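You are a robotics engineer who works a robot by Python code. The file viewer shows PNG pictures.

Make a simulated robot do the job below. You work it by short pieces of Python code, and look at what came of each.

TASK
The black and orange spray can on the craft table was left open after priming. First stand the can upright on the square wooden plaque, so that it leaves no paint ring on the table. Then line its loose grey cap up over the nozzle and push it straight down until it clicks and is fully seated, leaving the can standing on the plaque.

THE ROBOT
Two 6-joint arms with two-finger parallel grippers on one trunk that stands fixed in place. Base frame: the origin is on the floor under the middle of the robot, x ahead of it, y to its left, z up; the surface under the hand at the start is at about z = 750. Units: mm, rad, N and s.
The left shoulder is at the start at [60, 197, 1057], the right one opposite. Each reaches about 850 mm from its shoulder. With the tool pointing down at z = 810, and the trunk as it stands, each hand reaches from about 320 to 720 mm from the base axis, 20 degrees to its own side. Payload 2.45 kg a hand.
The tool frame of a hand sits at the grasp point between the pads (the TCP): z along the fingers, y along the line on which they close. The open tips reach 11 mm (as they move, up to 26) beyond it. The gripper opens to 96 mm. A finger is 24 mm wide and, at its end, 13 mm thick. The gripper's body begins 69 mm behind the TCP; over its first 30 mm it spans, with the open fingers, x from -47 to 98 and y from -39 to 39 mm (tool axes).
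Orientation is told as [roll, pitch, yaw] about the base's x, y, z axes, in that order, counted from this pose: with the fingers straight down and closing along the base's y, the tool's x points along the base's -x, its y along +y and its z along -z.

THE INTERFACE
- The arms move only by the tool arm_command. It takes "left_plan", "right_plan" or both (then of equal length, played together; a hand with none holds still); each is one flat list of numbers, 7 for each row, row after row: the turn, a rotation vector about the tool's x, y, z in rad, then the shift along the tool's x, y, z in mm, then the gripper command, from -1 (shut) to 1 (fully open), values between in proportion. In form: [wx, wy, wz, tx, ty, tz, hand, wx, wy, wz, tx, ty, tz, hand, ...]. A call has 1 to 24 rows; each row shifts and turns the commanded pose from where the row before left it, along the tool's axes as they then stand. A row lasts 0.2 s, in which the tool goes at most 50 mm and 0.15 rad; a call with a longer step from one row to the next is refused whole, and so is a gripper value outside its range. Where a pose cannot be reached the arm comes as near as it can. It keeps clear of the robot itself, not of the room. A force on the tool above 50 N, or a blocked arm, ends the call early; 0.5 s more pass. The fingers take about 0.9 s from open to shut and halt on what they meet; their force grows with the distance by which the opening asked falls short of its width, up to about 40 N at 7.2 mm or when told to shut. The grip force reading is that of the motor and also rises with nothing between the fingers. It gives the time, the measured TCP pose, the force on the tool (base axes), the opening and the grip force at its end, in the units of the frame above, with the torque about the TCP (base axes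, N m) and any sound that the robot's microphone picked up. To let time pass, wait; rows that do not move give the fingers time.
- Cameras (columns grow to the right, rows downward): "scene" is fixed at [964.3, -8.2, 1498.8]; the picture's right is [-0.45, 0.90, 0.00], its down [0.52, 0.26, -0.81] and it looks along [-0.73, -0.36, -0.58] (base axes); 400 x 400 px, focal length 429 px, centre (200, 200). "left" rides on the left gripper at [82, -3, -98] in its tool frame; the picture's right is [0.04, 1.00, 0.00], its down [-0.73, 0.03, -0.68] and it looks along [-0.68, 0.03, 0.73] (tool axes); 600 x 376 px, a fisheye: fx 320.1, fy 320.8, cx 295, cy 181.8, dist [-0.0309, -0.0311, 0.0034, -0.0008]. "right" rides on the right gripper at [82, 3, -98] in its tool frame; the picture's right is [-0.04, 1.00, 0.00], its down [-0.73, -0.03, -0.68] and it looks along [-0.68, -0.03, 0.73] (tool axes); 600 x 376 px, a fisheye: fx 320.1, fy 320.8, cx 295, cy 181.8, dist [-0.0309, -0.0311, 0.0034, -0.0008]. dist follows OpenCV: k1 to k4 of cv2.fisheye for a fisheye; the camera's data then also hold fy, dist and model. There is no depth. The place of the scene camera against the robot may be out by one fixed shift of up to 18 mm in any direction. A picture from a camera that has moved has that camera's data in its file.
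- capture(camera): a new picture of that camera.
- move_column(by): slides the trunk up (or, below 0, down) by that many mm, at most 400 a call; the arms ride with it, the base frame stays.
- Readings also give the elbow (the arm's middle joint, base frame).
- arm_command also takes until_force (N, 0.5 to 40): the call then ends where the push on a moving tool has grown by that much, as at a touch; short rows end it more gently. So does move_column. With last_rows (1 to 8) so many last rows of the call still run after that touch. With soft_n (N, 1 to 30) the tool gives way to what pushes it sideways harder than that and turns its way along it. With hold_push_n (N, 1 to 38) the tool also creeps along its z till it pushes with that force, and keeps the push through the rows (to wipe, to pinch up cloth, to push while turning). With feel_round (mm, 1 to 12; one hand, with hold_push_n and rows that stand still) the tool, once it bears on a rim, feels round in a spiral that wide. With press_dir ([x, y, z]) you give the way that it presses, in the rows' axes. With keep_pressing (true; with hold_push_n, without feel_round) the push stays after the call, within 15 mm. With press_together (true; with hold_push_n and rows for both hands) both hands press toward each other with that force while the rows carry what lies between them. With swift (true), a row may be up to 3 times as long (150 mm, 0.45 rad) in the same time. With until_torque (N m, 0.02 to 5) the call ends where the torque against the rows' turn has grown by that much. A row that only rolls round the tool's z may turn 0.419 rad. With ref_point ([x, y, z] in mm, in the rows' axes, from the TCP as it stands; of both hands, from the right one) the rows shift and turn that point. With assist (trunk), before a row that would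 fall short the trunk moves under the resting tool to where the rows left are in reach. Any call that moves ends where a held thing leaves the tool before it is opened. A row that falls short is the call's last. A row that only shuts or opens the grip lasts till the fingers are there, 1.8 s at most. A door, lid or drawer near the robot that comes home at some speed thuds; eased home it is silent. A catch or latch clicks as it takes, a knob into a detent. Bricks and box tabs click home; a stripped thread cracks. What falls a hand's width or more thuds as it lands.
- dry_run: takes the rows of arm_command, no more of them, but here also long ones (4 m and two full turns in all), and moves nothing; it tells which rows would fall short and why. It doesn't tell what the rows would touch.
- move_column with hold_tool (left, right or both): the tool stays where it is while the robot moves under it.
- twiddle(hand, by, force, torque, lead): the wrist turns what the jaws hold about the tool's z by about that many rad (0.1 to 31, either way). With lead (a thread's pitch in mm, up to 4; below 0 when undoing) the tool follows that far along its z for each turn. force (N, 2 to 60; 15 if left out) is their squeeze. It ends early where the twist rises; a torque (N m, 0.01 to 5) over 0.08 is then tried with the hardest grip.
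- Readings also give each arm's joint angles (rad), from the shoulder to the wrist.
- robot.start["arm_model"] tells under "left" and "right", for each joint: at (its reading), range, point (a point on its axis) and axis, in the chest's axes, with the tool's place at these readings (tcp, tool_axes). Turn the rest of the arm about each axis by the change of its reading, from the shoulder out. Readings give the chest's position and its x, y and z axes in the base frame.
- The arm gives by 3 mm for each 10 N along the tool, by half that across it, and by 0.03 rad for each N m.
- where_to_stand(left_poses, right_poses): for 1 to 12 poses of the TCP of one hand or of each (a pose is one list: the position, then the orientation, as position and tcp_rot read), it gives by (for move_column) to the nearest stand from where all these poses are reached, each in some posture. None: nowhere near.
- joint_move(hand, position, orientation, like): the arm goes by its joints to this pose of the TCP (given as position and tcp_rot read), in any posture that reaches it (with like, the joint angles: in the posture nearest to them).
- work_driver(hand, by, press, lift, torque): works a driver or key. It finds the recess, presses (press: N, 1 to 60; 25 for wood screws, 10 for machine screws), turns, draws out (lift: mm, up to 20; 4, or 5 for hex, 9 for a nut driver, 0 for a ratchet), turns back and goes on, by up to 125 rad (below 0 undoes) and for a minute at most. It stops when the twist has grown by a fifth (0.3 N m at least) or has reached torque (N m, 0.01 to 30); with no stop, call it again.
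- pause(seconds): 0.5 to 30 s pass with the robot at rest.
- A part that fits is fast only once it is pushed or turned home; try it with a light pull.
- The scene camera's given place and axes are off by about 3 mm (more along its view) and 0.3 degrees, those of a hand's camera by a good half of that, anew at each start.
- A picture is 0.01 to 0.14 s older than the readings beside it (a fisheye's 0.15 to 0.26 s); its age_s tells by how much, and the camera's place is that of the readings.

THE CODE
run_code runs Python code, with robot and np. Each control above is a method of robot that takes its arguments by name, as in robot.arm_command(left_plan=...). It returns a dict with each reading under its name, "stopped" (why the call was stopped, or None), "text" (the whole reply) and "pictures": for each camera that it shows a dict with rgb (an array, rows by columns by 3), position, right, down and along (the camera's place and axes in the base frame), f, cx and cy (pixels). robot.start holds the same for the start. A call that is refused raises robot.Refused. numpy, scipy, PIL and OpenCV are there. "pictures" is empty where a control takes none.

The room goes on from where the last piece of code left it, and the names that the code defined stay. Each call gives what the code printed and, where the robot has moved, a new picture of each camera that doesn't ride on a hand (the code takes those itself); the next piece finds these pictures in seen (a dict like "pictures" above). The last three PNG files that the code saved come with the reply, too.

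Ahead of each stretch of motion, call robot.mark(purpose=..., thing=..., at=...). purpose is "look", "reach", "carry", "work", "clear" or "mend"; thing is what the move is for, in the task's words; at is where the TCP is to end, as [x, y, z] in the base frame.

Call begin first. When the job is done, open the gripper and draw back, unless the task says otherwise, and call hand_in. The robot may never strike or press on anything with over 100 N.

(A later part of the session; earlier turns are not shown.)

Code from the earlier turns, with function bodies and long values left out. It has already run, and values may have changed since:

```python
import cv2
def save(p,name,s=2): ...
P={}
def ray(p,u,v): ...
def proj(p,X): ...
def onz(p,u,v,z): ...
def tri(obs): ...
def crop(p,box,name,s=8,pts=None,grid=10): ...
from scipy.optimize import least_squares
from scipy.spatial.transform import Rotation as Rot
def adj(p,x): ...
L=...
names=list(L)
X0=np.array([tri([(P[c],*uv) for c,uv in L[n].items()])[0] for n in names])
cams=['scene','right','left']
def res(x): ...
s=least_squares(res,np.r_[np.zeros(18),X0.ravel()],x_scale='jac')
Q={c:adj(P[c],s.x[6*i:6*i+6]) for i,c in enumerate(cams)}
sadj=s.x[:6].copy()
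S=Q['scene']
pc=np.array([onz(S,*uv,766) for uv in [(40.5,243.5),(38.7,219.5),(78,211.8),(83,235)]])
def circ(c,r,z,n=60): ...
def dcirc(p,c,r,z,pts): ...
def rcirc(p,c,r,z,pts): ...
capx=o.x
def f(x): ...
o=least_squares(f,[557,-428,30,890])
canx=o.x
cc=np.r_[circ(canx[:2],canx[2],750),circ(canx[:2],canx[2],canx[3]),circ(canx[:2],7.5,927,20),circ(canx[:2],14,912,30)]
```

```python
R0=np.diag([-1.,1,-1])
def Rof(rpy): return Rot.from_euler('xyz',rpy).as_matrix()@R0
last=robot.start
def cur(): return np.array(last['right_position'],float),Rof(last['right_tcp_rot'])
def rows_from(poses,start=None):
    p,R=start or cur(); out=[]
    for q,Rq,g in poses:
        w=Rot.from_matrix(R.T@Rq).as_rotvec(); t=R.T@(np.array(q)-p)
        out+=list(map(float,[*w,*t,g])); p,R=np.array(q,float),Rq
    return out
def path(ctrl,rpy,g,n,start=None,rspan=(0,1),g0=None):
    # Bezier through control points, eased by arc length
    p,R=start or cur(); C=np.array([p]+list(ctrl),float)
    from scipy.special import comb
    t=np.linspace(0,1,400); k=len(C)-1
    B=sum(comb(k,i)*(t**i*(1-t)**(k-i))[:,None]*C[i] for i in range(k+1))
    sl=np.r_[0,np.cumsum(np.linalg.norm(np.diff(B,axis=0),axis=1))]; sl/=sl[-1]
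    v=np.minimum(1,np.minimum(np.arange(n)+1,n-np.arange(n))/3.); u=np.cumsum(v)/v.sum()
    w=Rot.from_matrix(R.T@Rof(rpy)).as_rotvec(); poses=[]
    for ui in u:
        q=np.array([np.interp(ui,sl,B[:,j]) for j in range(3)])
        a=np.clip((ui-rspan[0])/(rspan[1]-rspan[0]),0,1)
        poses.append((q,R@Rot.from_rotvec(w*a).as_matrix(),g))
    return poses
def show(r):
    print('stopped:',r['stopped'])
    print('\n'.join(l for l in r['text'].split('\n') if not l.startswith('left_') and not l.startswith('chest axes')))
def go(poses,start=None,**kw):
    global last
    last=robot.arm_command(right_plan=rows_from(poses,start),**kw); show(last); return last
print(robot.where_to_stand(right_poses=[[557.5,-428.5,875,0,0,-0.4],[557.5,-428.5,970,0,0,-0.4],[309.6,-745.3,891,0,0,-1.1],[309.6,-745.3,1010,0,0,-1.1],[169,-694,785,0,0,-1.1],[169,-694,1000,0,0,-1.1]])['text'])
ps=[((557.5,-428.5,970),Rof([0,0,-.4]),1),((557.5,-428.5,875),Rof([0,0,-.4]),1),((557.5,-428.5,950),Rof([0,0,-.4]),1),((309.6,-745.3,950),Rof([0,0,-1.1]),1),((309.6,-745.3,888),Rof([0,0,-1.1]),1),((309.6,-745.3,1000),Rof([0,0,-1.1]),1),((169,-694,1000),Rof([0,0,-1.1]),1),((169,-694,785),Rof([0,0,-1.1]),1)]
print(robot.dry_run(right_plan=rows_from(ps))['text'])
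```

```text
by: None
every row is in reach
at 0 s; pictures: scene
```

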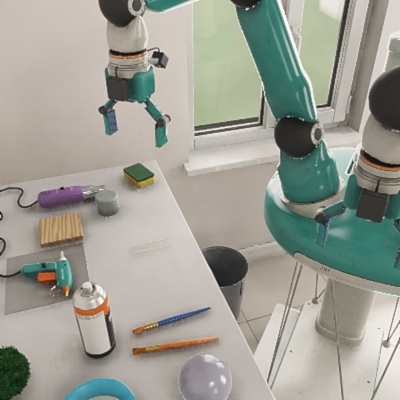

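```python
M=robot.start['arm_model']['right']
def fk(q):
    T=np.eye(4)
    for i in range(7):
        R=Rot.from_rotvec(np.array(M['axis'][i])*(q[i]-M['at'][i])).as_matrix(); p=np.array(M['point'][i])
        A=np.eye(4);A[:3,:3]=R;A[:3,3]=p-R@p;T=T@A
    return T[:3,:3]@np.array(M['tcp'])+T[:3,3], T[:3,:3]@np.array(M['tool_axes']).T
def ik(p,R,dz=0,q0=None):
    ch=np.array(robot.start['chest position'])+[0,0,dz-3]
    idx=[0,1,3,4,5,6]
    def f(x):
        q=np.zeros(7);q[idx]=x;pp,RR=fk(q)
        return np.r_[pp+ch-p,200*Rot.from_matrix(RR.T@R).as_rotvec()]
    o=least_squares(f,np.array(q0 or M['at'])[idx]);return o.x.round(2),round(o.cost,3)
for p,R,g in ps:
    yaw=Rot.from_matrix(R@R0.T).as_euler('xyz')[2]
    print(p,ik(np.array(p),R),robot.where_to_stand(right_poses=[[*p,0,0,float(yaw)]])['text'])
```

```text
(557.5, -428.5, 970) (array([ 0.33,  0.68,  1.11, -0.35,  1.25,  0.17]), np.float64(0.0)) by: 0.0
(557.5, -428.5, 875) (array([ 0.39,  0.79,  1.22, -0.38,  1.02,  0.2 ]), np.float64(0.0)) by: 0.0
(557.5, -428.5, 950) (array([ 0.34,  0.7 ,  1.15, -0.35,  1.19,  0.17]), np.float64(0.0)) by: 0.0
(309.6, -745.3, 950) (array([ 1.09,  0.78,  0.61, -0.16,  1.44,  0.01]), np.float64(0.0)) by: None
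(309.6, -745.3, 888) (array([ 1.11,  0.82,  0.74, -0.16,  1.27,  0.02]), np.float64(0.0)) by: None
(309.6, -745.3, 1000) (array([ 1.07,  0.88,  0.23, -0.17,  1.72, -0.02]), np.float64(0.029)) by: None
(169, -694, 1000) (array([ 1.31,  0.31,  1.32, -0.1 ,  1.18, -0.19]), np.float64(0.0)) by: 0.0
(169, -694, 785) (array([ 1.35,  0.66,  1.46, -0.12,  0.69, -0.17]), np.float64(0.0)) by: 0.0
at 0 s; pictures: scene
```

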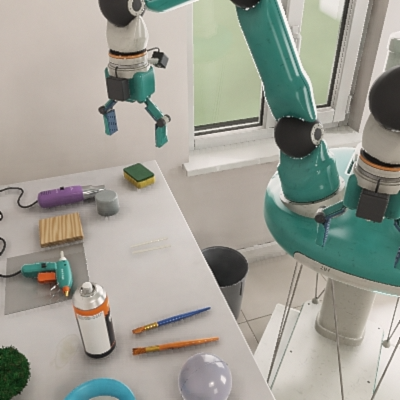

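```python
for z in(888,950,995): print(z,ik(np.array([307,-740,z]),Rof([0,0,-1.1]),dz=50))
robot.mark(purpose='reach',thing='spray can',at=[557.5,-428.5,876])
ps=path([(545,-428,1100),(557.5,-428.5,1030),(557.5,-428.5,965)],[0,0,-.4],1,10,rspan=(0,.85))
go(ps); cmd=ps[-1][:2]
p1=robot.capture(camera='right')['pictures']['right']
crop(p1,(150,0,450,300),'a.png',4,pts=proj(p1,cc),grid=20)
```

```text
888 (array([ 1.12,  0.86,  0.84, -0.17,  1.13,  0.03]), np.float64(0.0))
950 (array([ 1.1 ,  0.78,  0.79, -0.16,  1.26,  0.02]), np.float64(0.0))
995 (array([ 1.09,  0.74,  0.71, -0.16,  1.38,  0.02]), np.float64(0.0))
stopped: None
t: 3.1
right_position: [557.7, -428.2, 965.6]
right_tcp_rot: [-0.003, 0.004, -0.397]
right_contact_force: [0.2, 0.0, -0.2]
right_torque: [0.0, -0.01, 0.03]
right_width: 95.9
right_finger_force: 0.1
right_joint angles: [0.332, 0.691, 0.0, 1.112, -0.353, 1.244, 0.164]
right_elbow: [288.2, -349.4, 1250.4]
right joints allow a turn about the tool's z of: [2.793, -3.142]
trunk travel left (down, up): [-532.0, 58.0]
chest position: [1.5, -0.2, 1056.1]
at 3 s; pictures: scene, a.png
```

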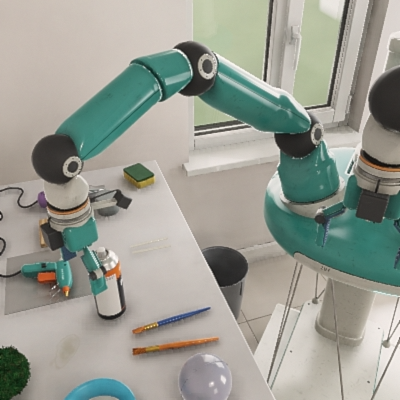

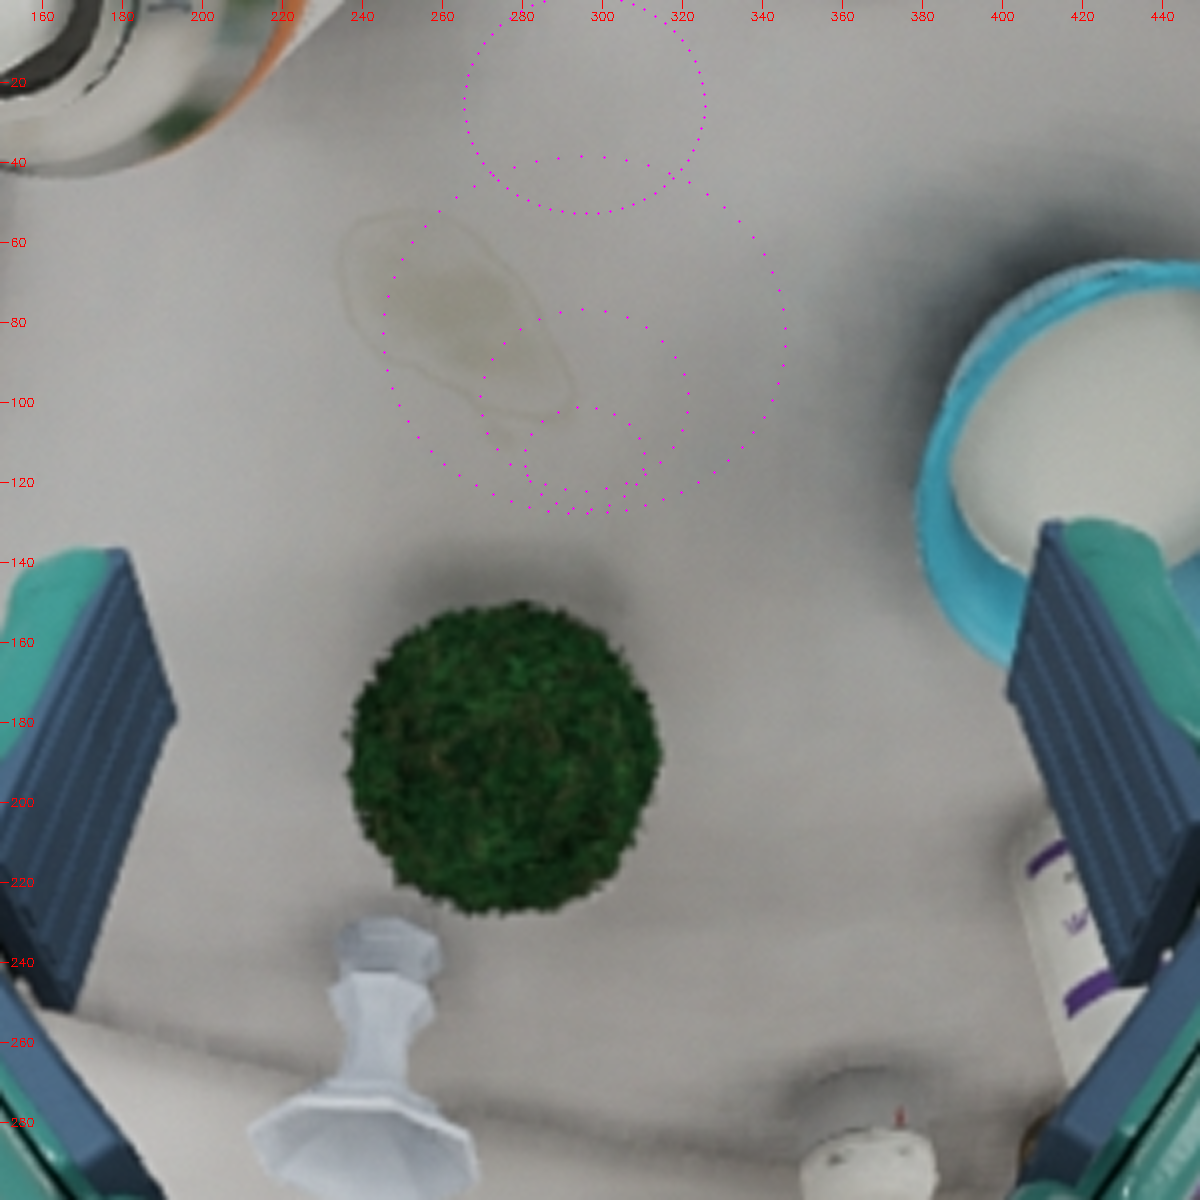

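```python
print(last['text'])
s1=robot.capture(camera='scene')['pictures']['scene']
p1=robot.capture(camera='right')['pictures']['right']
l1=robot.capture(camera='left')['pictures']['left']
save(s1,'a.png',3);save(p1,'b.png');save(l1,'c.png')
```

```text
t: 3.1
left_position: [440.5, -4.6, 1090.5]
left_tcp_rot: [0.001, -0.001, 0.001]
left_contact_force: [-0.1, -0.1, -0.5]
left_torque: [-0.02, -0.01, 0.01]
left_width: 96.0
left_finger_force: 0.0
left_joint angles: [-0.634, 0.531, 0.0, 1.515, -0.29, 1.319, 0.737]
left_elbow: [221.0, 180.1, 1351.9]
right_position: [557.7, -428.2, 965.6]
right_tcp_rot: [-0.003, 0.004, -0.397]
right_contact_force: [0.2, 0.0, -0.2]
right_torque: [0.0, -0.01, 0.03]
right_width: 95.9
right_finger_force: 0.1
right_joint angles: [0.332, 0.691, 0.0, 1.112, -0.353, 1.244, 0.164]
right_elbow: [288.2, -349.4, 1250.4]
right joints allow a turn about the tool's z of: [2.793, -3.142]
trunk travel left (down, up): [-532.0, 58.0]
chest position: [1.5, -0.2, 1056.1]
chest axes: [[1.0, 0.0002, -0.0006], [-0.0002, 1.0, 0.0], [0.0006, 0.0, 1.0]]
at 3 s; pictures: a.png, b.png, c.png
```

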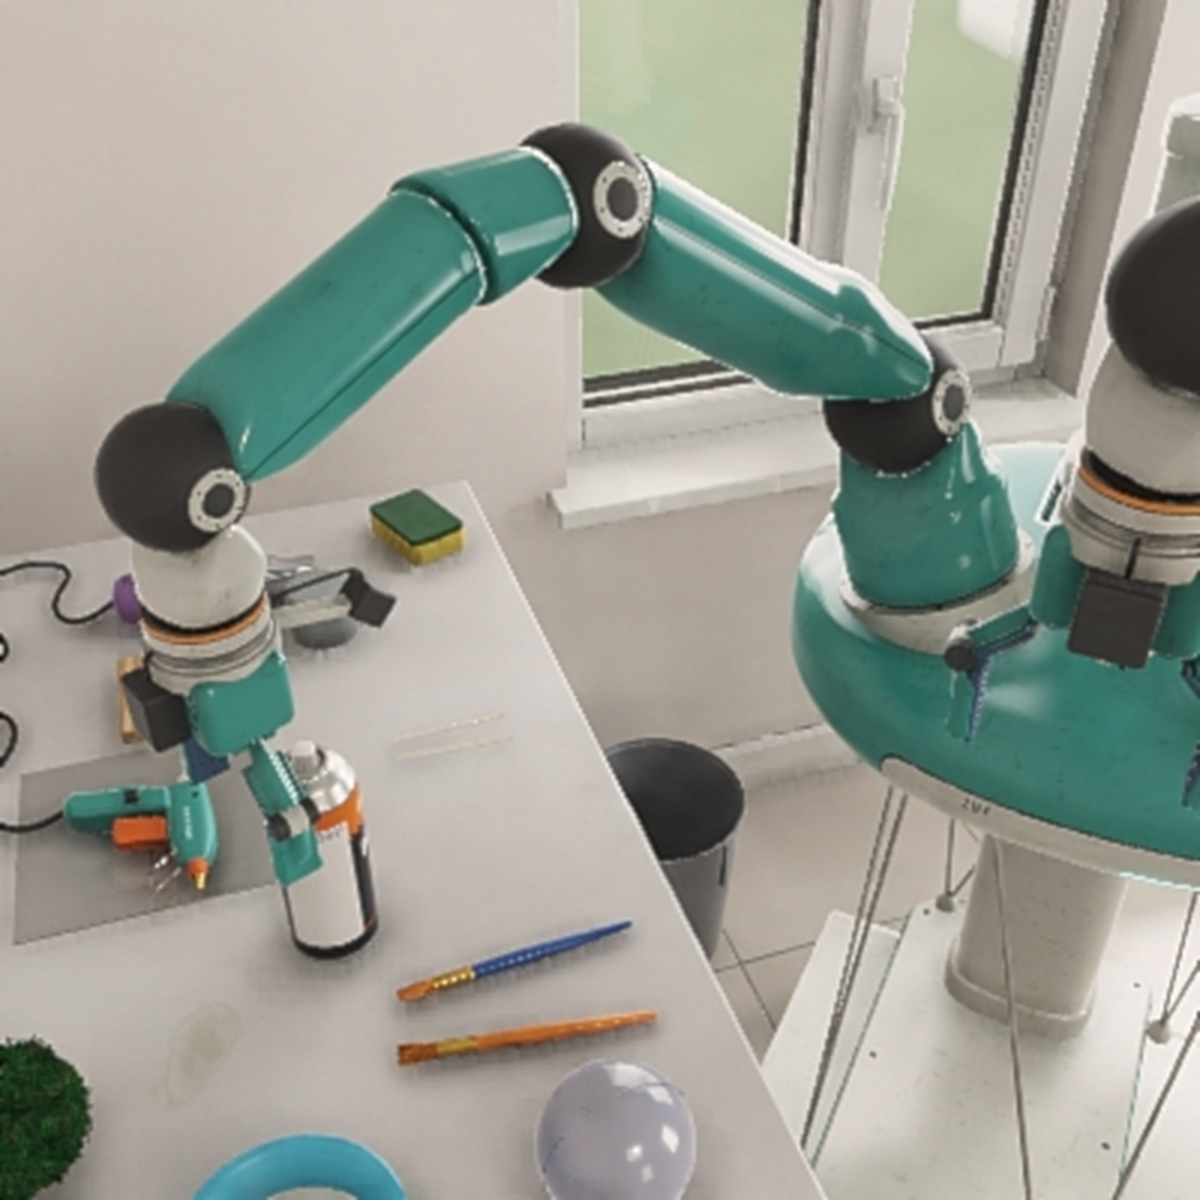

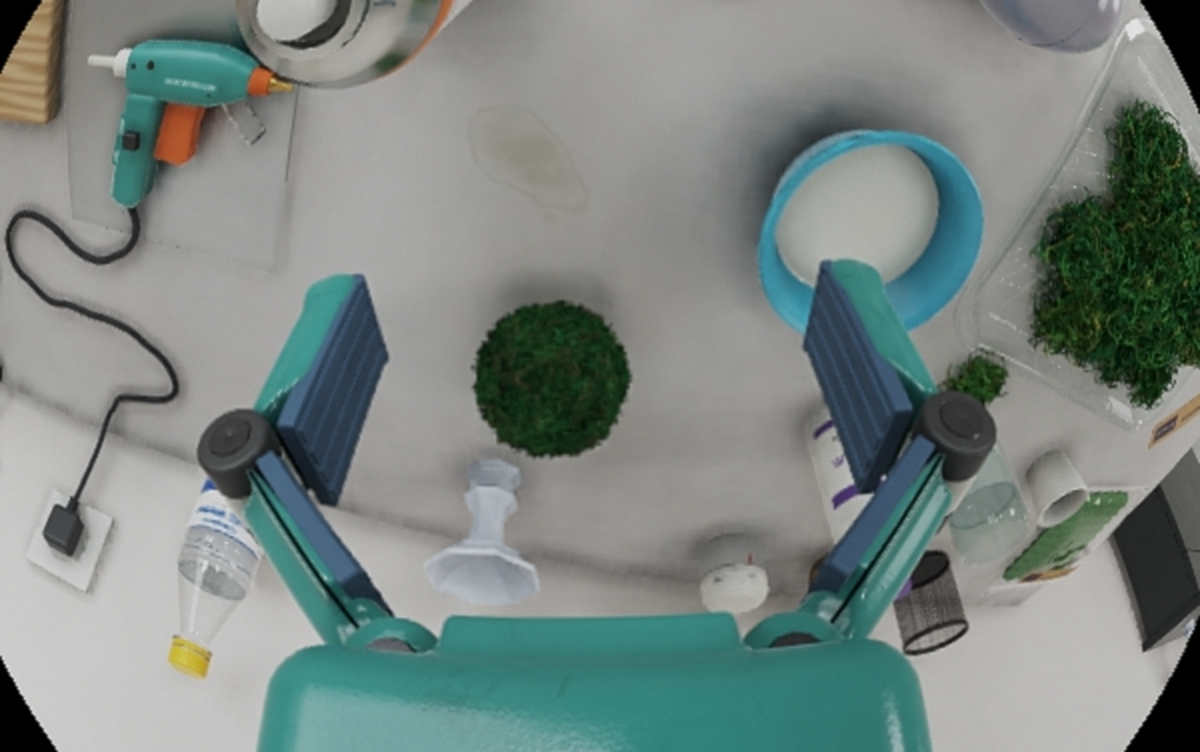

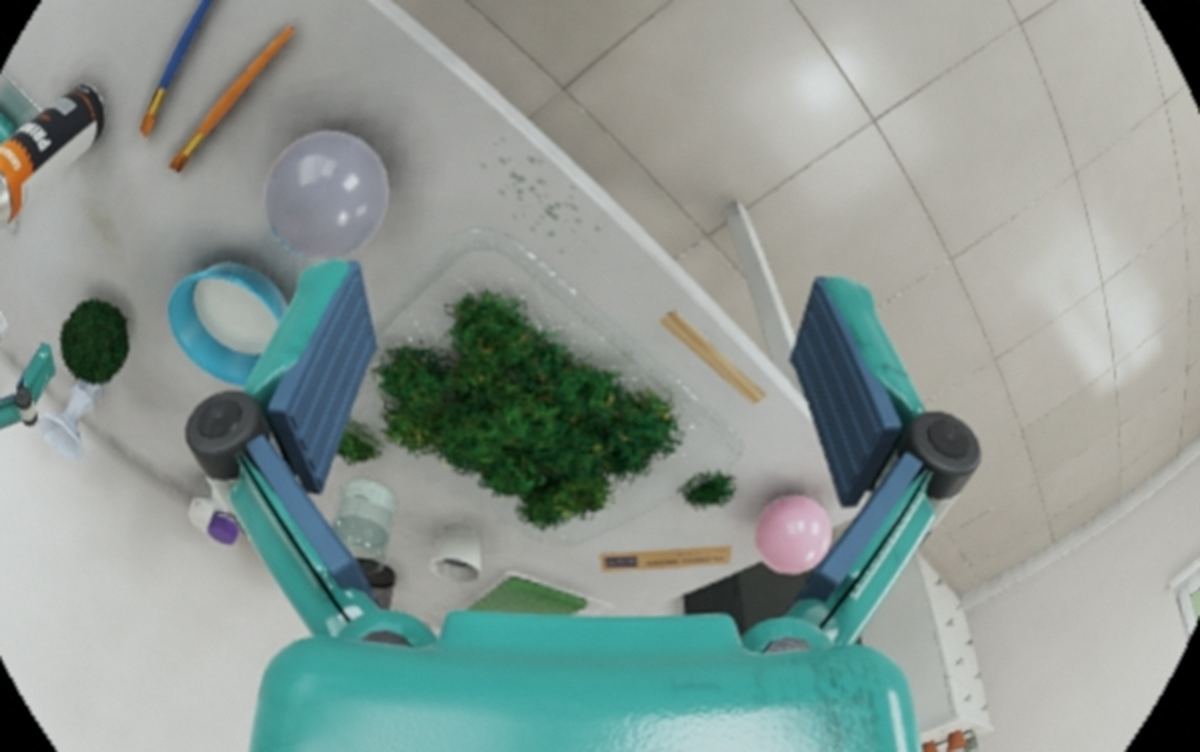

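```python
S1=adj(s1,sadj)
X,e=tri([(S1,101.3,249.5),(p1,146,8)]);print(X,e, onz(p1,146,8,927),onz(S1,101.3,249.5,927))
c2=onz(p1,146,8,927)[:2]
def canpts(c,z0=750): return np.r_[circ(c,30,z0),circ(c,29.7,z0+143.7),circ(c,7.5,z0+177,20),circ(c,14,z0+162,30)]
crop(s1,(75,235,145,330),'a.png',10,pts=proj(S1,canpts(c2)))
crop(p1,(100,0,250,70),'b.png',8,pts=proj(p1,canpts(c2)))
```

```text
[ 472.8 -460.8  930.3] [1.7, 1.7] [ 473.05838247 -464.32217092  927.        ] [ 470.05492074 -461.45007789  927.        ]
at 3 s; pictures: a.png, b.png
```

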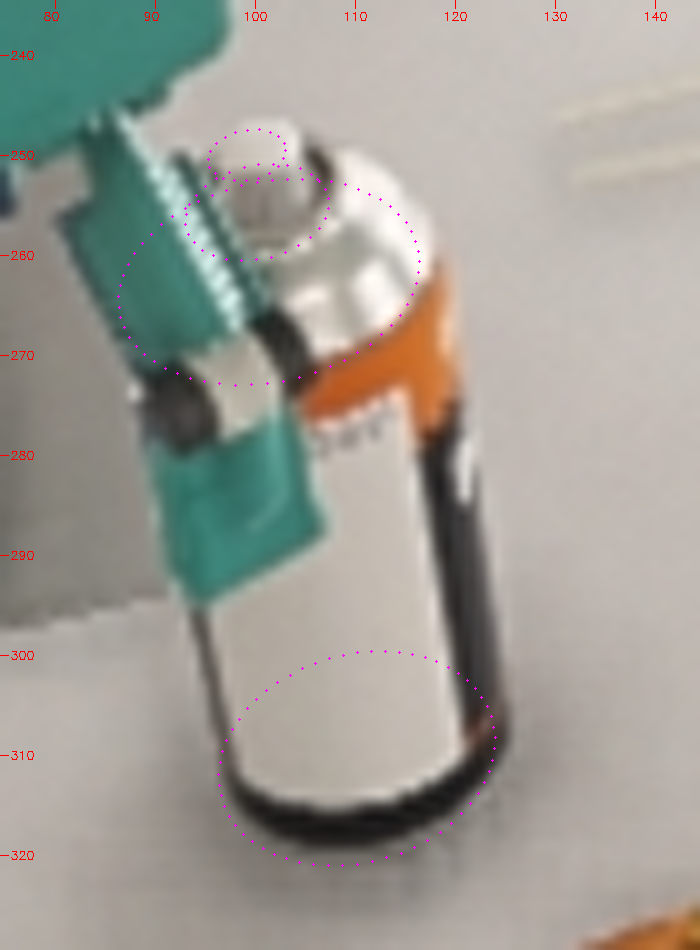

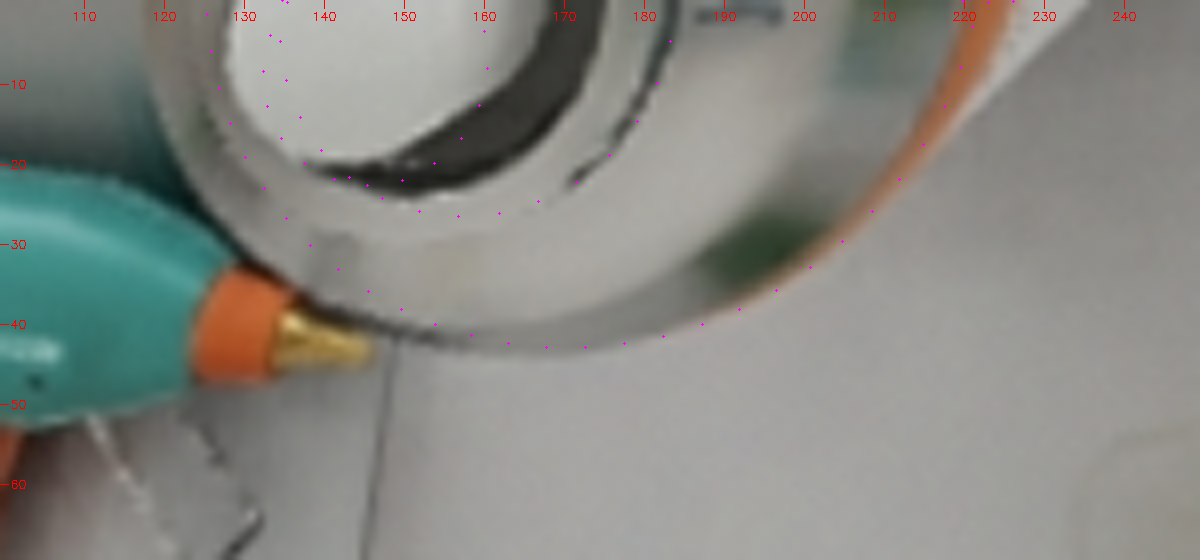

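```python
robot.mark(purpose='reach',thing='spray can',at=[470.5,-462,878])
ps=path([(480,-458.5,968),(470.5,-462,965),(470.5,-462,950)],[0,0,-.55],1,6,start=cmd)
go(ps,start=cmd); cmd=ps[-1][:2]
p2=robot.capture(camera='right')['pictures']['right']
crop(p2,(210,0,380,200),'a.png',6,pts=proj(p2,canpts([470.5,-462])),grid=10)
save(p2,'b.png')
```

```text
stopped: None
t: 4.7
right_position: [469.7, -464.5, 951.0]
right_tcp_rot: [0.001, 0.0, -0.547]
right_contact_force: [0.6, -0.6, 0.6]
right_torque: [0.05, 0.01, 0.01]
right_width: 95.9
right_finger_force: 0.0
right_joint angles: [0.471, 0.471, 0.0, 1.506, -0.365, 1.03, 0.244]
right_elbow: [223.5, -370.4, 1290.1]
right joints allow a turn about the tool's z of: [2.618, -3.142]
trunk travel left (down, up): [-532.0, 58.0]
chest position: [1.7, -0.4, 1056.1]
at 5 s; pictures: scene, a.png, b.png
```

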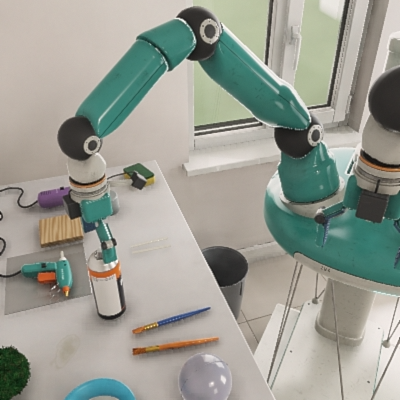

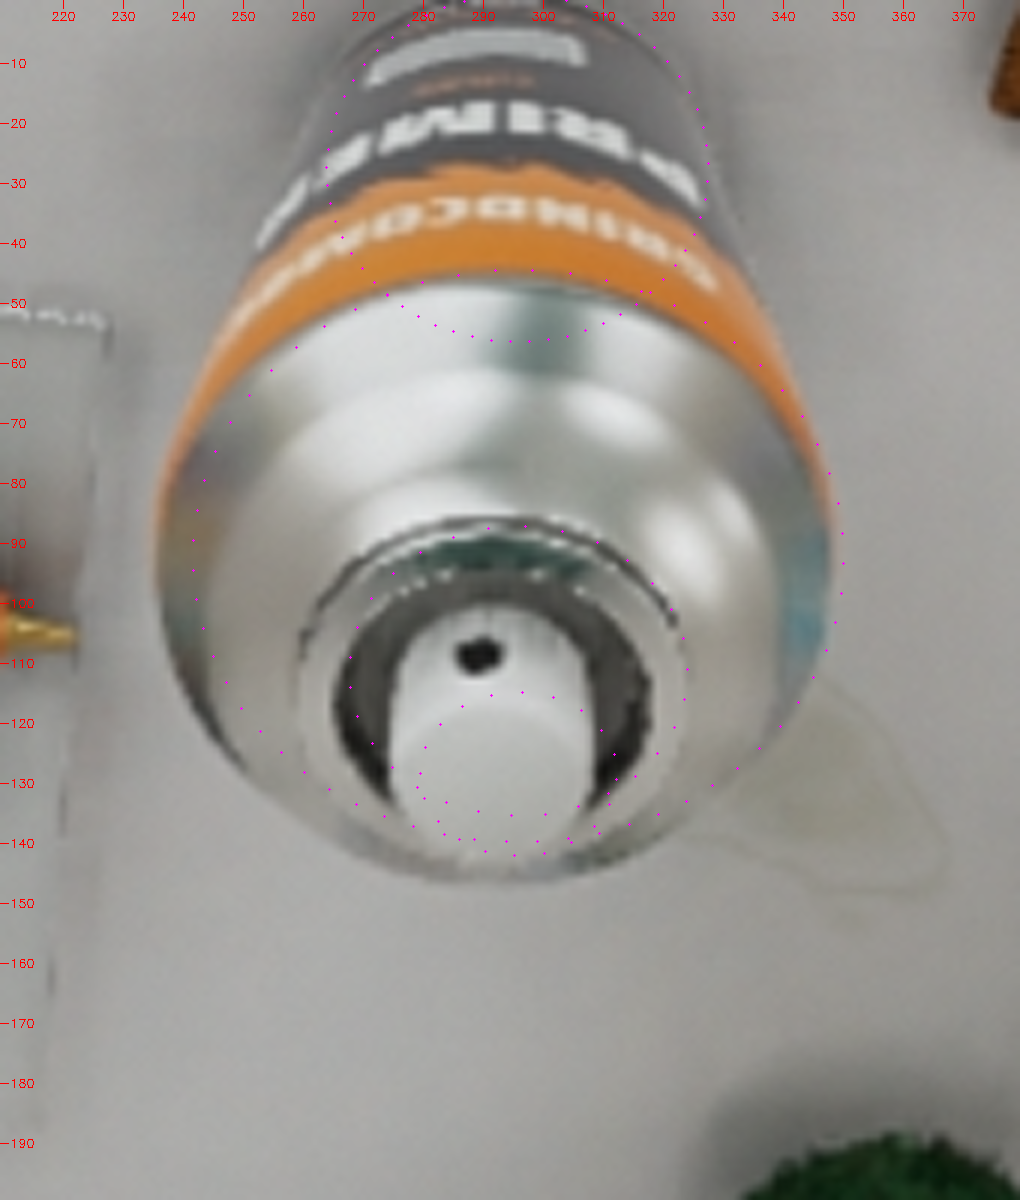

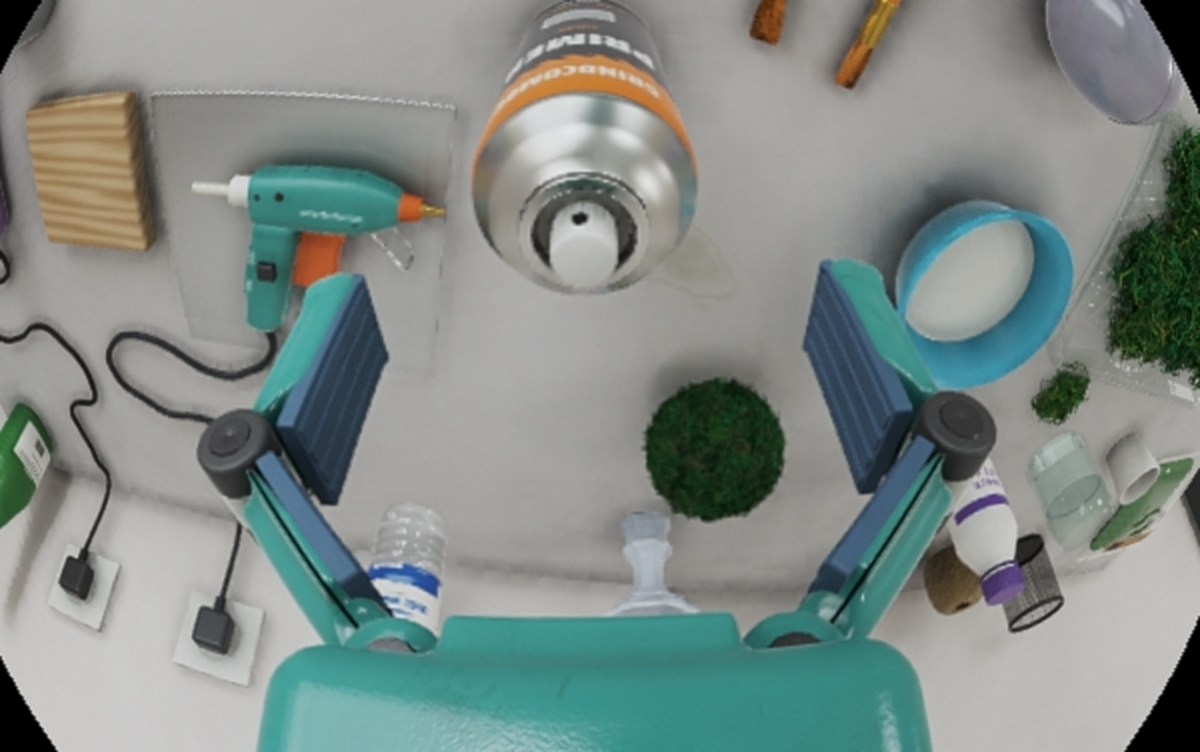

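```python
r=robot.capture(camera='right'); print(r['text']); p2=r['pictures']['right']
print({k:v for k,v in p2.items() if k!='rgb'})
def totool(p,pos,R):
    q=dict(p); q['position']=R.T@(np.array(p['position'])-pos)
    for k in('right','down','along'): q[k]=R.T@np.array(p[k])
    return q
T0=totool(P['right'],np.array(robot.start['right_position']),Rof(robot.start['right_tcp_rot']))
T2=totool(p2,*cur())
for T in(T0,T2): print([np.round(T[k],4) for k in('position','right','down','along')])
pads=np.array([[sx*12,sy*48,z] for sx in(-1,1) for sy in(-1,1) for z in(11,0,-11,-22)])
crop(p2,(130,125,210,260),'a.png',7,pts=proj(T0,pads))
crop(p2,(390,120,470,255),'b.png',7,pts=proj(T0,pads))
```

```text
taken
{'position': array([ 403.3, -417.4, 1049.8]), 'right': array([ 0.5551,  0.8317, -0.0015]), 'down': array([ 0.6111, -0.4067,  0.6791]), 'along': array([ 0.5643, -0.378 , -0.7339]), 'f': 320.1, 'cx': 295.0, 'cy': 181.8, 'fy': 320.8, 'dist': array([-0.0309, -0.0311,  0.0034, -0.0008]), 'model': 'fisheye', 'age_s': 0.204}
[array([ 81.3007,   2.7994, -99.3786]), array([-0.0406,  0.9992,  0.0014]), array([-0.7339, -0.0288, -0.6787]), array([-0.6781, -0.0286,  0.7345])]
[array([ 81.2095,   5.7899, -98.7943]), array([-0.0415,  0.9991,  0.0025]), array([-0.7335, -0.0288, -0.6791]), array([-0.6786, -0.0301,  0.7339])]
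at 5 s; pictures: a.png, b.png
```

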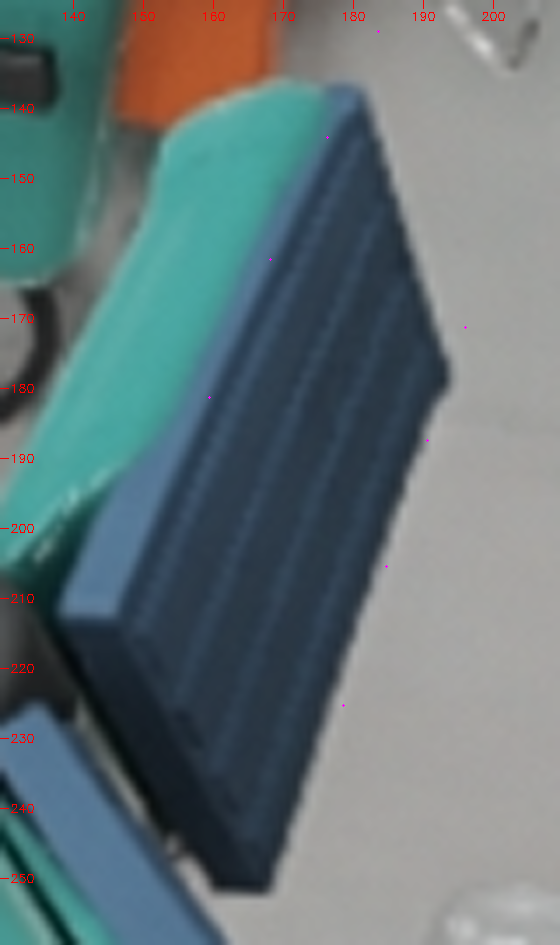

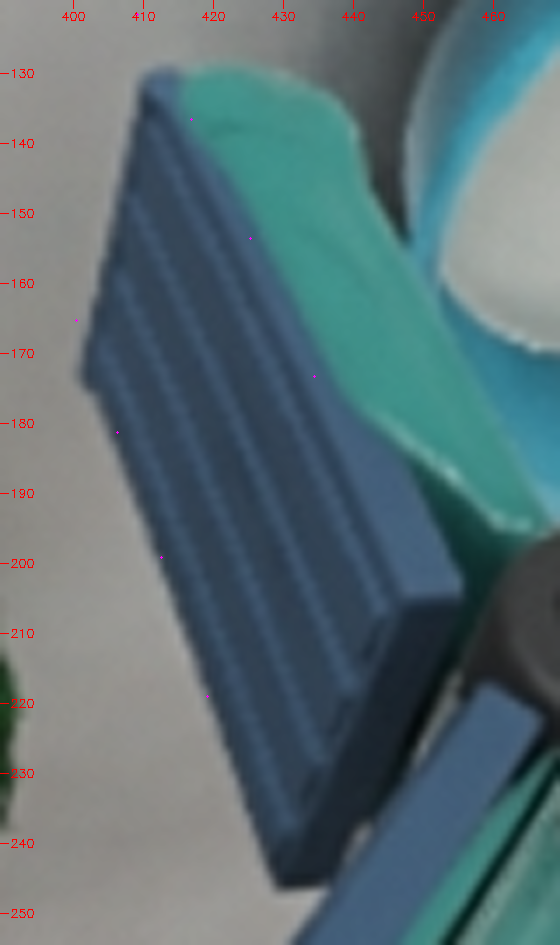

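```python
def ony(T,u,v,y):
    o,d=ray(T,u,v); return o+d*(y-o[1])/d[1]
for a,b in [((181,137),(409.7,130.5)),((194,179),(401,173)),((146.5,212.5),(447,205)),((168,252),(429,246.5))]:
    print(ony(T0,*a,-48).round(1),ony(T0,*b,48).round(1))
def tcp_from(p):
    A=np.stack([p[k] for k in('right','down','along')],1);B=np.stack([T0[k] for k in('right','down','along')],1)
    R=Rot.from_matrix(A@B.T).as_matrix(); return np.array(p['position'])-R@T0['position'],R
def rpy(R): return Rot.from_matrix(R@R0.T).as_euler('xyz')
t,R=tcp_from(p2);print(t,rpy(R))
s2=robot.capture(camera='scene')['pictures']['scene'];S2=adj(s2,sadj)
print(tri([(p2,291.3,130.5),(S1,100.8,249.2),(p1,145.5,3)]))
def f(x):
    c=x[:2];r=x[2];h=x[3]
    return rcirc(p2,c,r,h,[(238.5,83),(246,67),(256,57.5),(272,49),(292,46.2),(310,48.2),(327,56),(341,70),(347,86)])+rcirc(p1,c,r,h,[(220.5,0),(214,16),(205,27),(195,36)])
o=least_squares(f,[470,-462,30,893]);print(o.x,o.fun.round(1))
```

```text
[ 11.  -48.    6.3] [ 9.1 48.   8.5]
[-12.7 -48.    6.3] [-14.3  48.    8.1]
[ 12.  -48.  -36.8] [ 11.3  48.  -36.4]
[ -9.8 -48.  -36.8] [-10.9  48.  -36.4]
[ 471.2918156  -462.18202661  950.47516371] [-6.87578948e-05 -6.58667332e-04 -5.47948960e-01]
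(array([ 470.2, -463.5,  927. ]), [0.8, 0.7, 0.6])
[ 471.044614   -464.66886479   30.88562078  893.81679558] [-0.3  0.1  0.   0.1 -0.2  0.1  0.2  0.2 -0.3 -0.2 -0.1 -0.2  0.5]
at 5 s; pictures: none, as the robot has not moved
```

```python
robot.mark(purpose='reach',thing='spray can',at=[470.3,-463.7,875])
ps=path([(470.3,-463.7,930),(470.3,-463.7,875)],[0,0,-.55],1,5,start=cmd)
go(ps,start=cmd); cmd=ps[-1][:2]
p3=robot.capture(camera='right')['pictures']['right']
# verify can still there (orange band) before closing
uv=proj(p3,np.array([470.7-31.5*np.cos(-.55),-464-31.5*np.sin(-.55),885]))[0].round().astype(int)
col=p3['rgb'][uv[1]-2:uv[1]+3,uv[0]-2:uv[0]+3].mean((0,1));print(col)
if last['stopped'] is None and col[0]>col[2]+60:
    last=robot.arm_command(right_plan=[0,0,0,0,0,0,0.0]);show(last)
p4=robot.capture(camera='right')['pictures']['right']
save(p3,'a.png');save(p4,'b.png')
```

```text
stopped: None
t: 6.0
right_position: [471.1, -463.0, 877.1]
right_tcp_rot: [0.0, 0.002, -0.545]
right_contact_force: [0.5, 0.5, -0.2]
right_torque: [-0.05, -0.01, 0.04]
right_width: 95.9
right_finger_force: 0.1
right_joint angles: [0.52, 0.586, 0.0, 1.564, -0.408, 0.853, 0.276]
right_elbow: [246.9, -386.9, 1262.1]
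right joints allow a turn about the tool's z of: [2.618, -3.142]
trunk travel left (down, up): [-532.0, 58.0]
chest position: [1.7, -0.3, 1056.1]
[214.28 131.84  47.2 ]
stopped: None
t: 7.0
right_position: [470.8, -463.3, 877.4]
right_tcp_rot: [0.0, 0.002, -0.545]
right_contact_force: [0.7, 1.1, -0.1]
right_mean force: [0.16, 0.24, 0.03]
right_torque: [0.02, 0.0, -0.02]
right_width: 65.9
right_finger_force: 39.8
right_joint angles: [0.52, 0.586, 0.0, 1.562, -0.407, 0.855, 0.274]
right_elbow: [248.7, -387.3, 1261.9]
right joints allow a turn about the tool's z of: [2.618, -3.142]
trunk travel left (down, up): [-532.0, 58.0]
chest position: [1.5, -0.2, 1056.1]
at 7 s; pictures: scene, a.png, b.png
```

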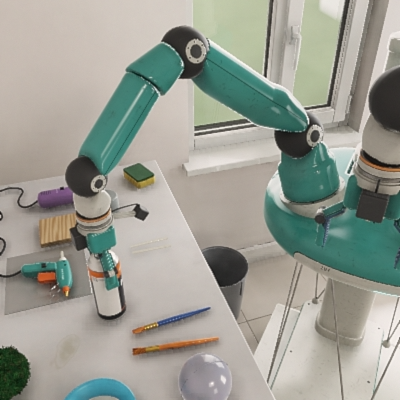

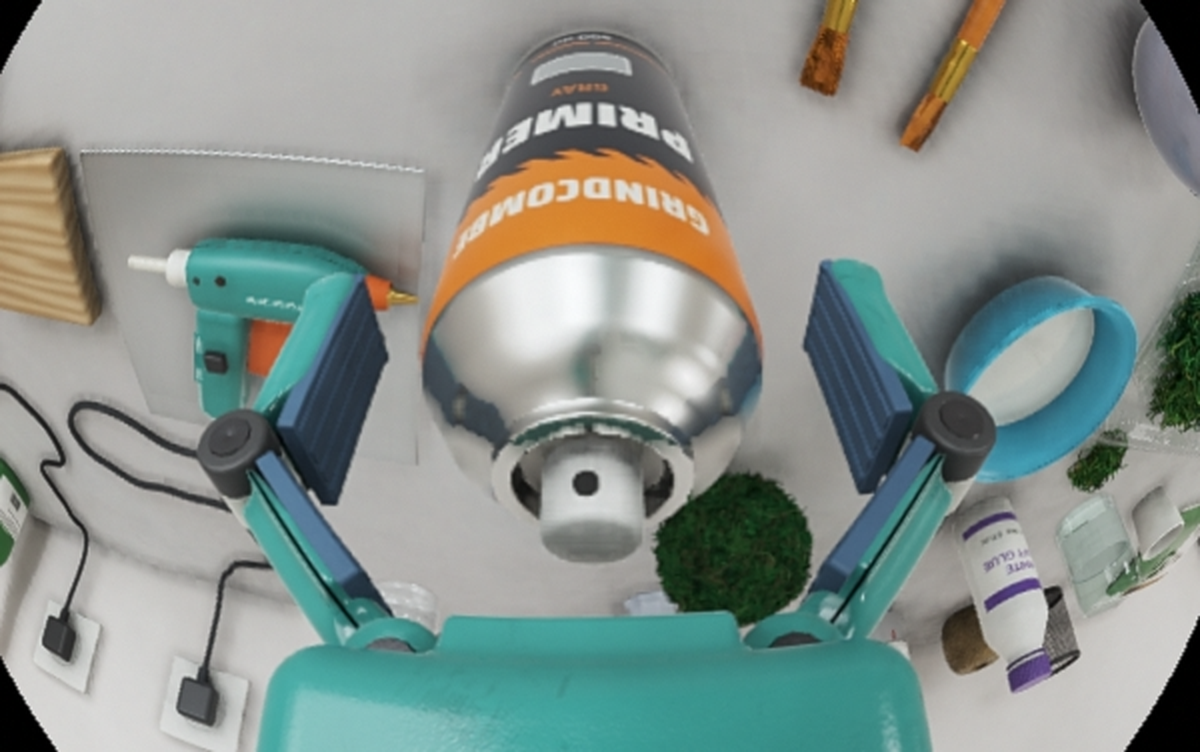

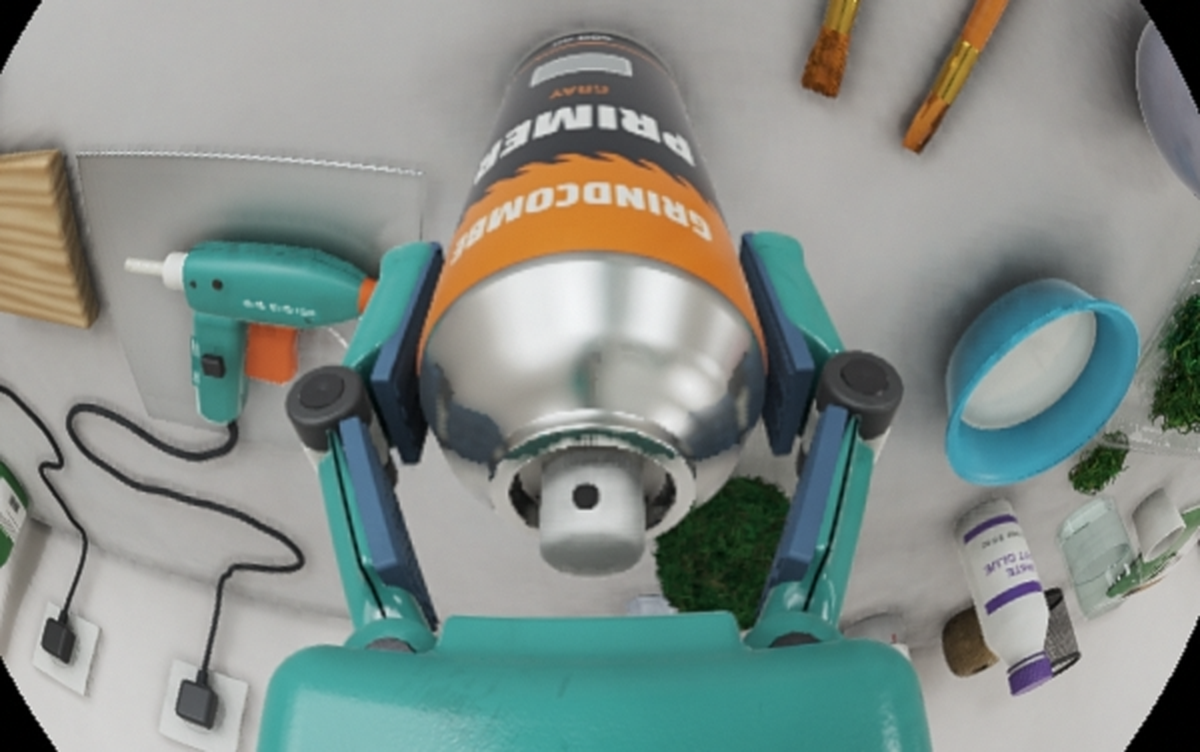

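```python
print([onz(p2,*uv,766).round() for uv in[(13,55.5),(61,46),(72,125),(24,120)]])
robot.mark(purpose='carry',thing='spray can to the wooden plaque',at=[308,-741,893])
last=robot.move_column(by=55);show(last)
cmd=(cmd[0]+[0,0,55],cmd[1])
if last['stopped'] is None and last['right_width']>60:
    ps=path([(455,-490,975),(320,-722,965),(308,-741,965),(308,-741,912)],[0,0,-1.1],0.0,13,start=cmd,rspan=(0,.9))
    print(np.array([p[0] for p in ps]).round())
    go(ps,start=cmd); cmd=ps[-1][:2]
p5=robot.capture(camera='right')['pictures']['right'];save(p5,'a.png')
```

```text
[array([ 237., -743.,  766.]), array([ 307., -666.,  766.]), array([ 384., -744.,  766.]), array([ 310., -817.,  766.])]
stopped: None
t: 8.3
right_position: [470.9, -463.5, 930.9]
right_tcp_rot: [-0.001, 0.002, -0.545]
right_contact_force: [-0.5, 0.1, -4.6]
right_torque: [0.0, 0.0, 0.01]
right_width: 65.9
right_finger_force: 40.3
right_joint angles: [0.522, 0.59, 0.0, 1.564, -0.408, 0.853, 0.276]
right_elbow: [249.3, -386.7, 1317.2]
trunk travel left (down, up): [-587.0, 3.0]
chest position: [1.0, -0.0, 1111.4]
[[ 466. -470.  937.]
 [ 457. -487.  946.]
 [ 441. -514.  953.]
 [ 425. -542.  958.]
 [ 409. -570.  961.]
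 [ 392. -597.  962.]
 [ 376. -625.  963.]
 [ 360. -653.  962.]
 [ 344. -681.  960.]
 [ 328. -708.  955.]
 [ 313. -733.  942.]
 [ 308. -741.  923.]
 [ 308. -741.  912.]]
stopped: None
t: 11.3
right_position: [306.9, -740.8, 913.5]
right_tcp_rot: [-0.002, 0.0, -1.098]
right_contact_force: [-0.4, -0.4, -4.3]
right_torque: [-0.01, 0.02, 0.04]
right_width: 65.9
right_finger_force: 40.0
right_joint angles: [1.114, 0.831, 0.0, 0.829, -0.168, 1.168, 0.026]
right_elbow: [177.7, -492.7, 1213.2]
right joints allow a turn about the tool's z of: [2.967, -2.967]
trunk travel left (down, up): [-587.0, 3.0]
chest position: [0.5, -0.2, 1109.8]
at 11 s; pictures: scene, a.png
```

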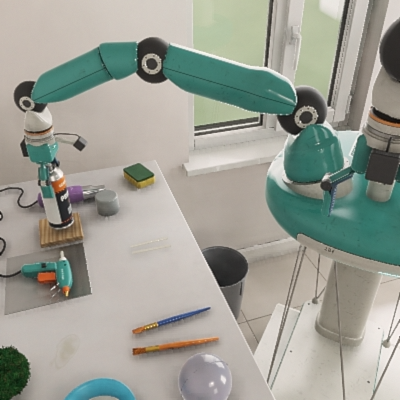

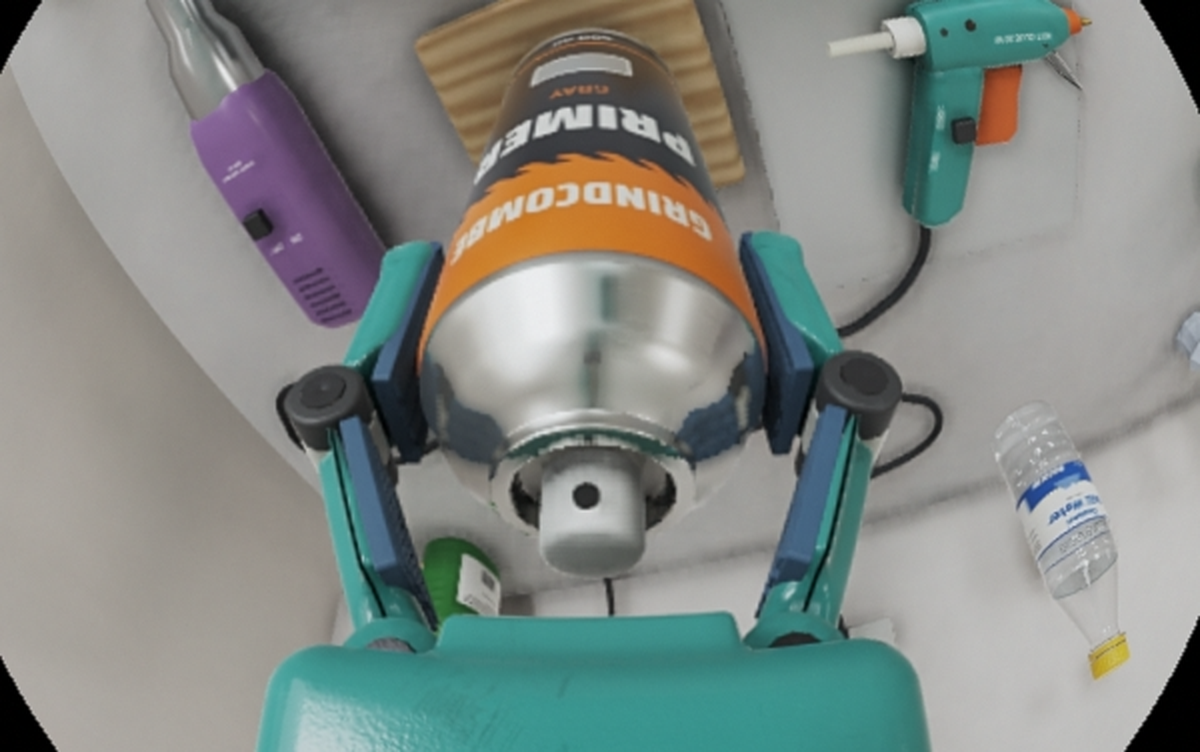

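```python
a,b=onz(p5,207,21,766),onz(p5,371,90,766);print(a,b,(a+b)/2)
robot.mark(purpose='carry',thing='spray can onto the wooden plaque',at=[308,-741,892])
last=robot.arm_command(right_plan=sum([[0,0,0,0,0,d,0.0] for d in(5,5,4,3,2,2,2,2,2)],[]),until_force=4);show(last)
p6=robot.capture(camera='right')['pictures']['right'];save(p6,'a.png')
t,R=tcp_from(p6);print(t,rpy(R))
s6=robot.capture(camera='scene')['pictures']['scene'];S6=adj(s6,sadj)
crop(s6,(20,135,140,255),'b.png',9,pts=np.r_[proj(S,circ(capx[:2],capx[2],750)),proj(S,circ(capx[:2],capx[2],capx[3])),proj(S,circ(t,31,766))])
```

```text
[ 234.53575426 -746.99723925  766.        ] [ 383.39884077 -747.94771761  766.        ] [ 308.96729752 -747.47247843  766.        ]
stopped: stopped in row 9 (right hand): the force on the tool changed by as much as was asked; the commanded pose now lies on the row's line, as far along as the tool got
t: 13.6
right_position: [308.3, -742.4, 893.1]
right_tcp_rot: [-0.004, -0.002, -1.096]
right_contact_force: [-0.8, -0.5, -2.6]
right_torque: [0.02, 0.04, 0.02]
right_width: 65.9
right_finger_force: 40.2
right_joint angles: [1.117, 0.869, 0.0, 0.819, -0.169, 1.14, 0.026]
right_elbow: [183.7, -497.7, 1203.7]
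right joints allow a turn about the tool's z of: [2.967, -2.967]
trunk travel left (down, up): [-587.0, 3.0]
chest position: [0.3, 0.2, 1109.8]
stopped in row 9 (right hand): the force on the tool changed by as much as was asked; the commanded pose now lies on the row's line, as far along as the tool got
[ 309.15801901 -741.12136195  892.46275187] [-0.00176356 -0.00290088 -1.09593509]
at 14 s; pictures: scene, a.png, b.png
```

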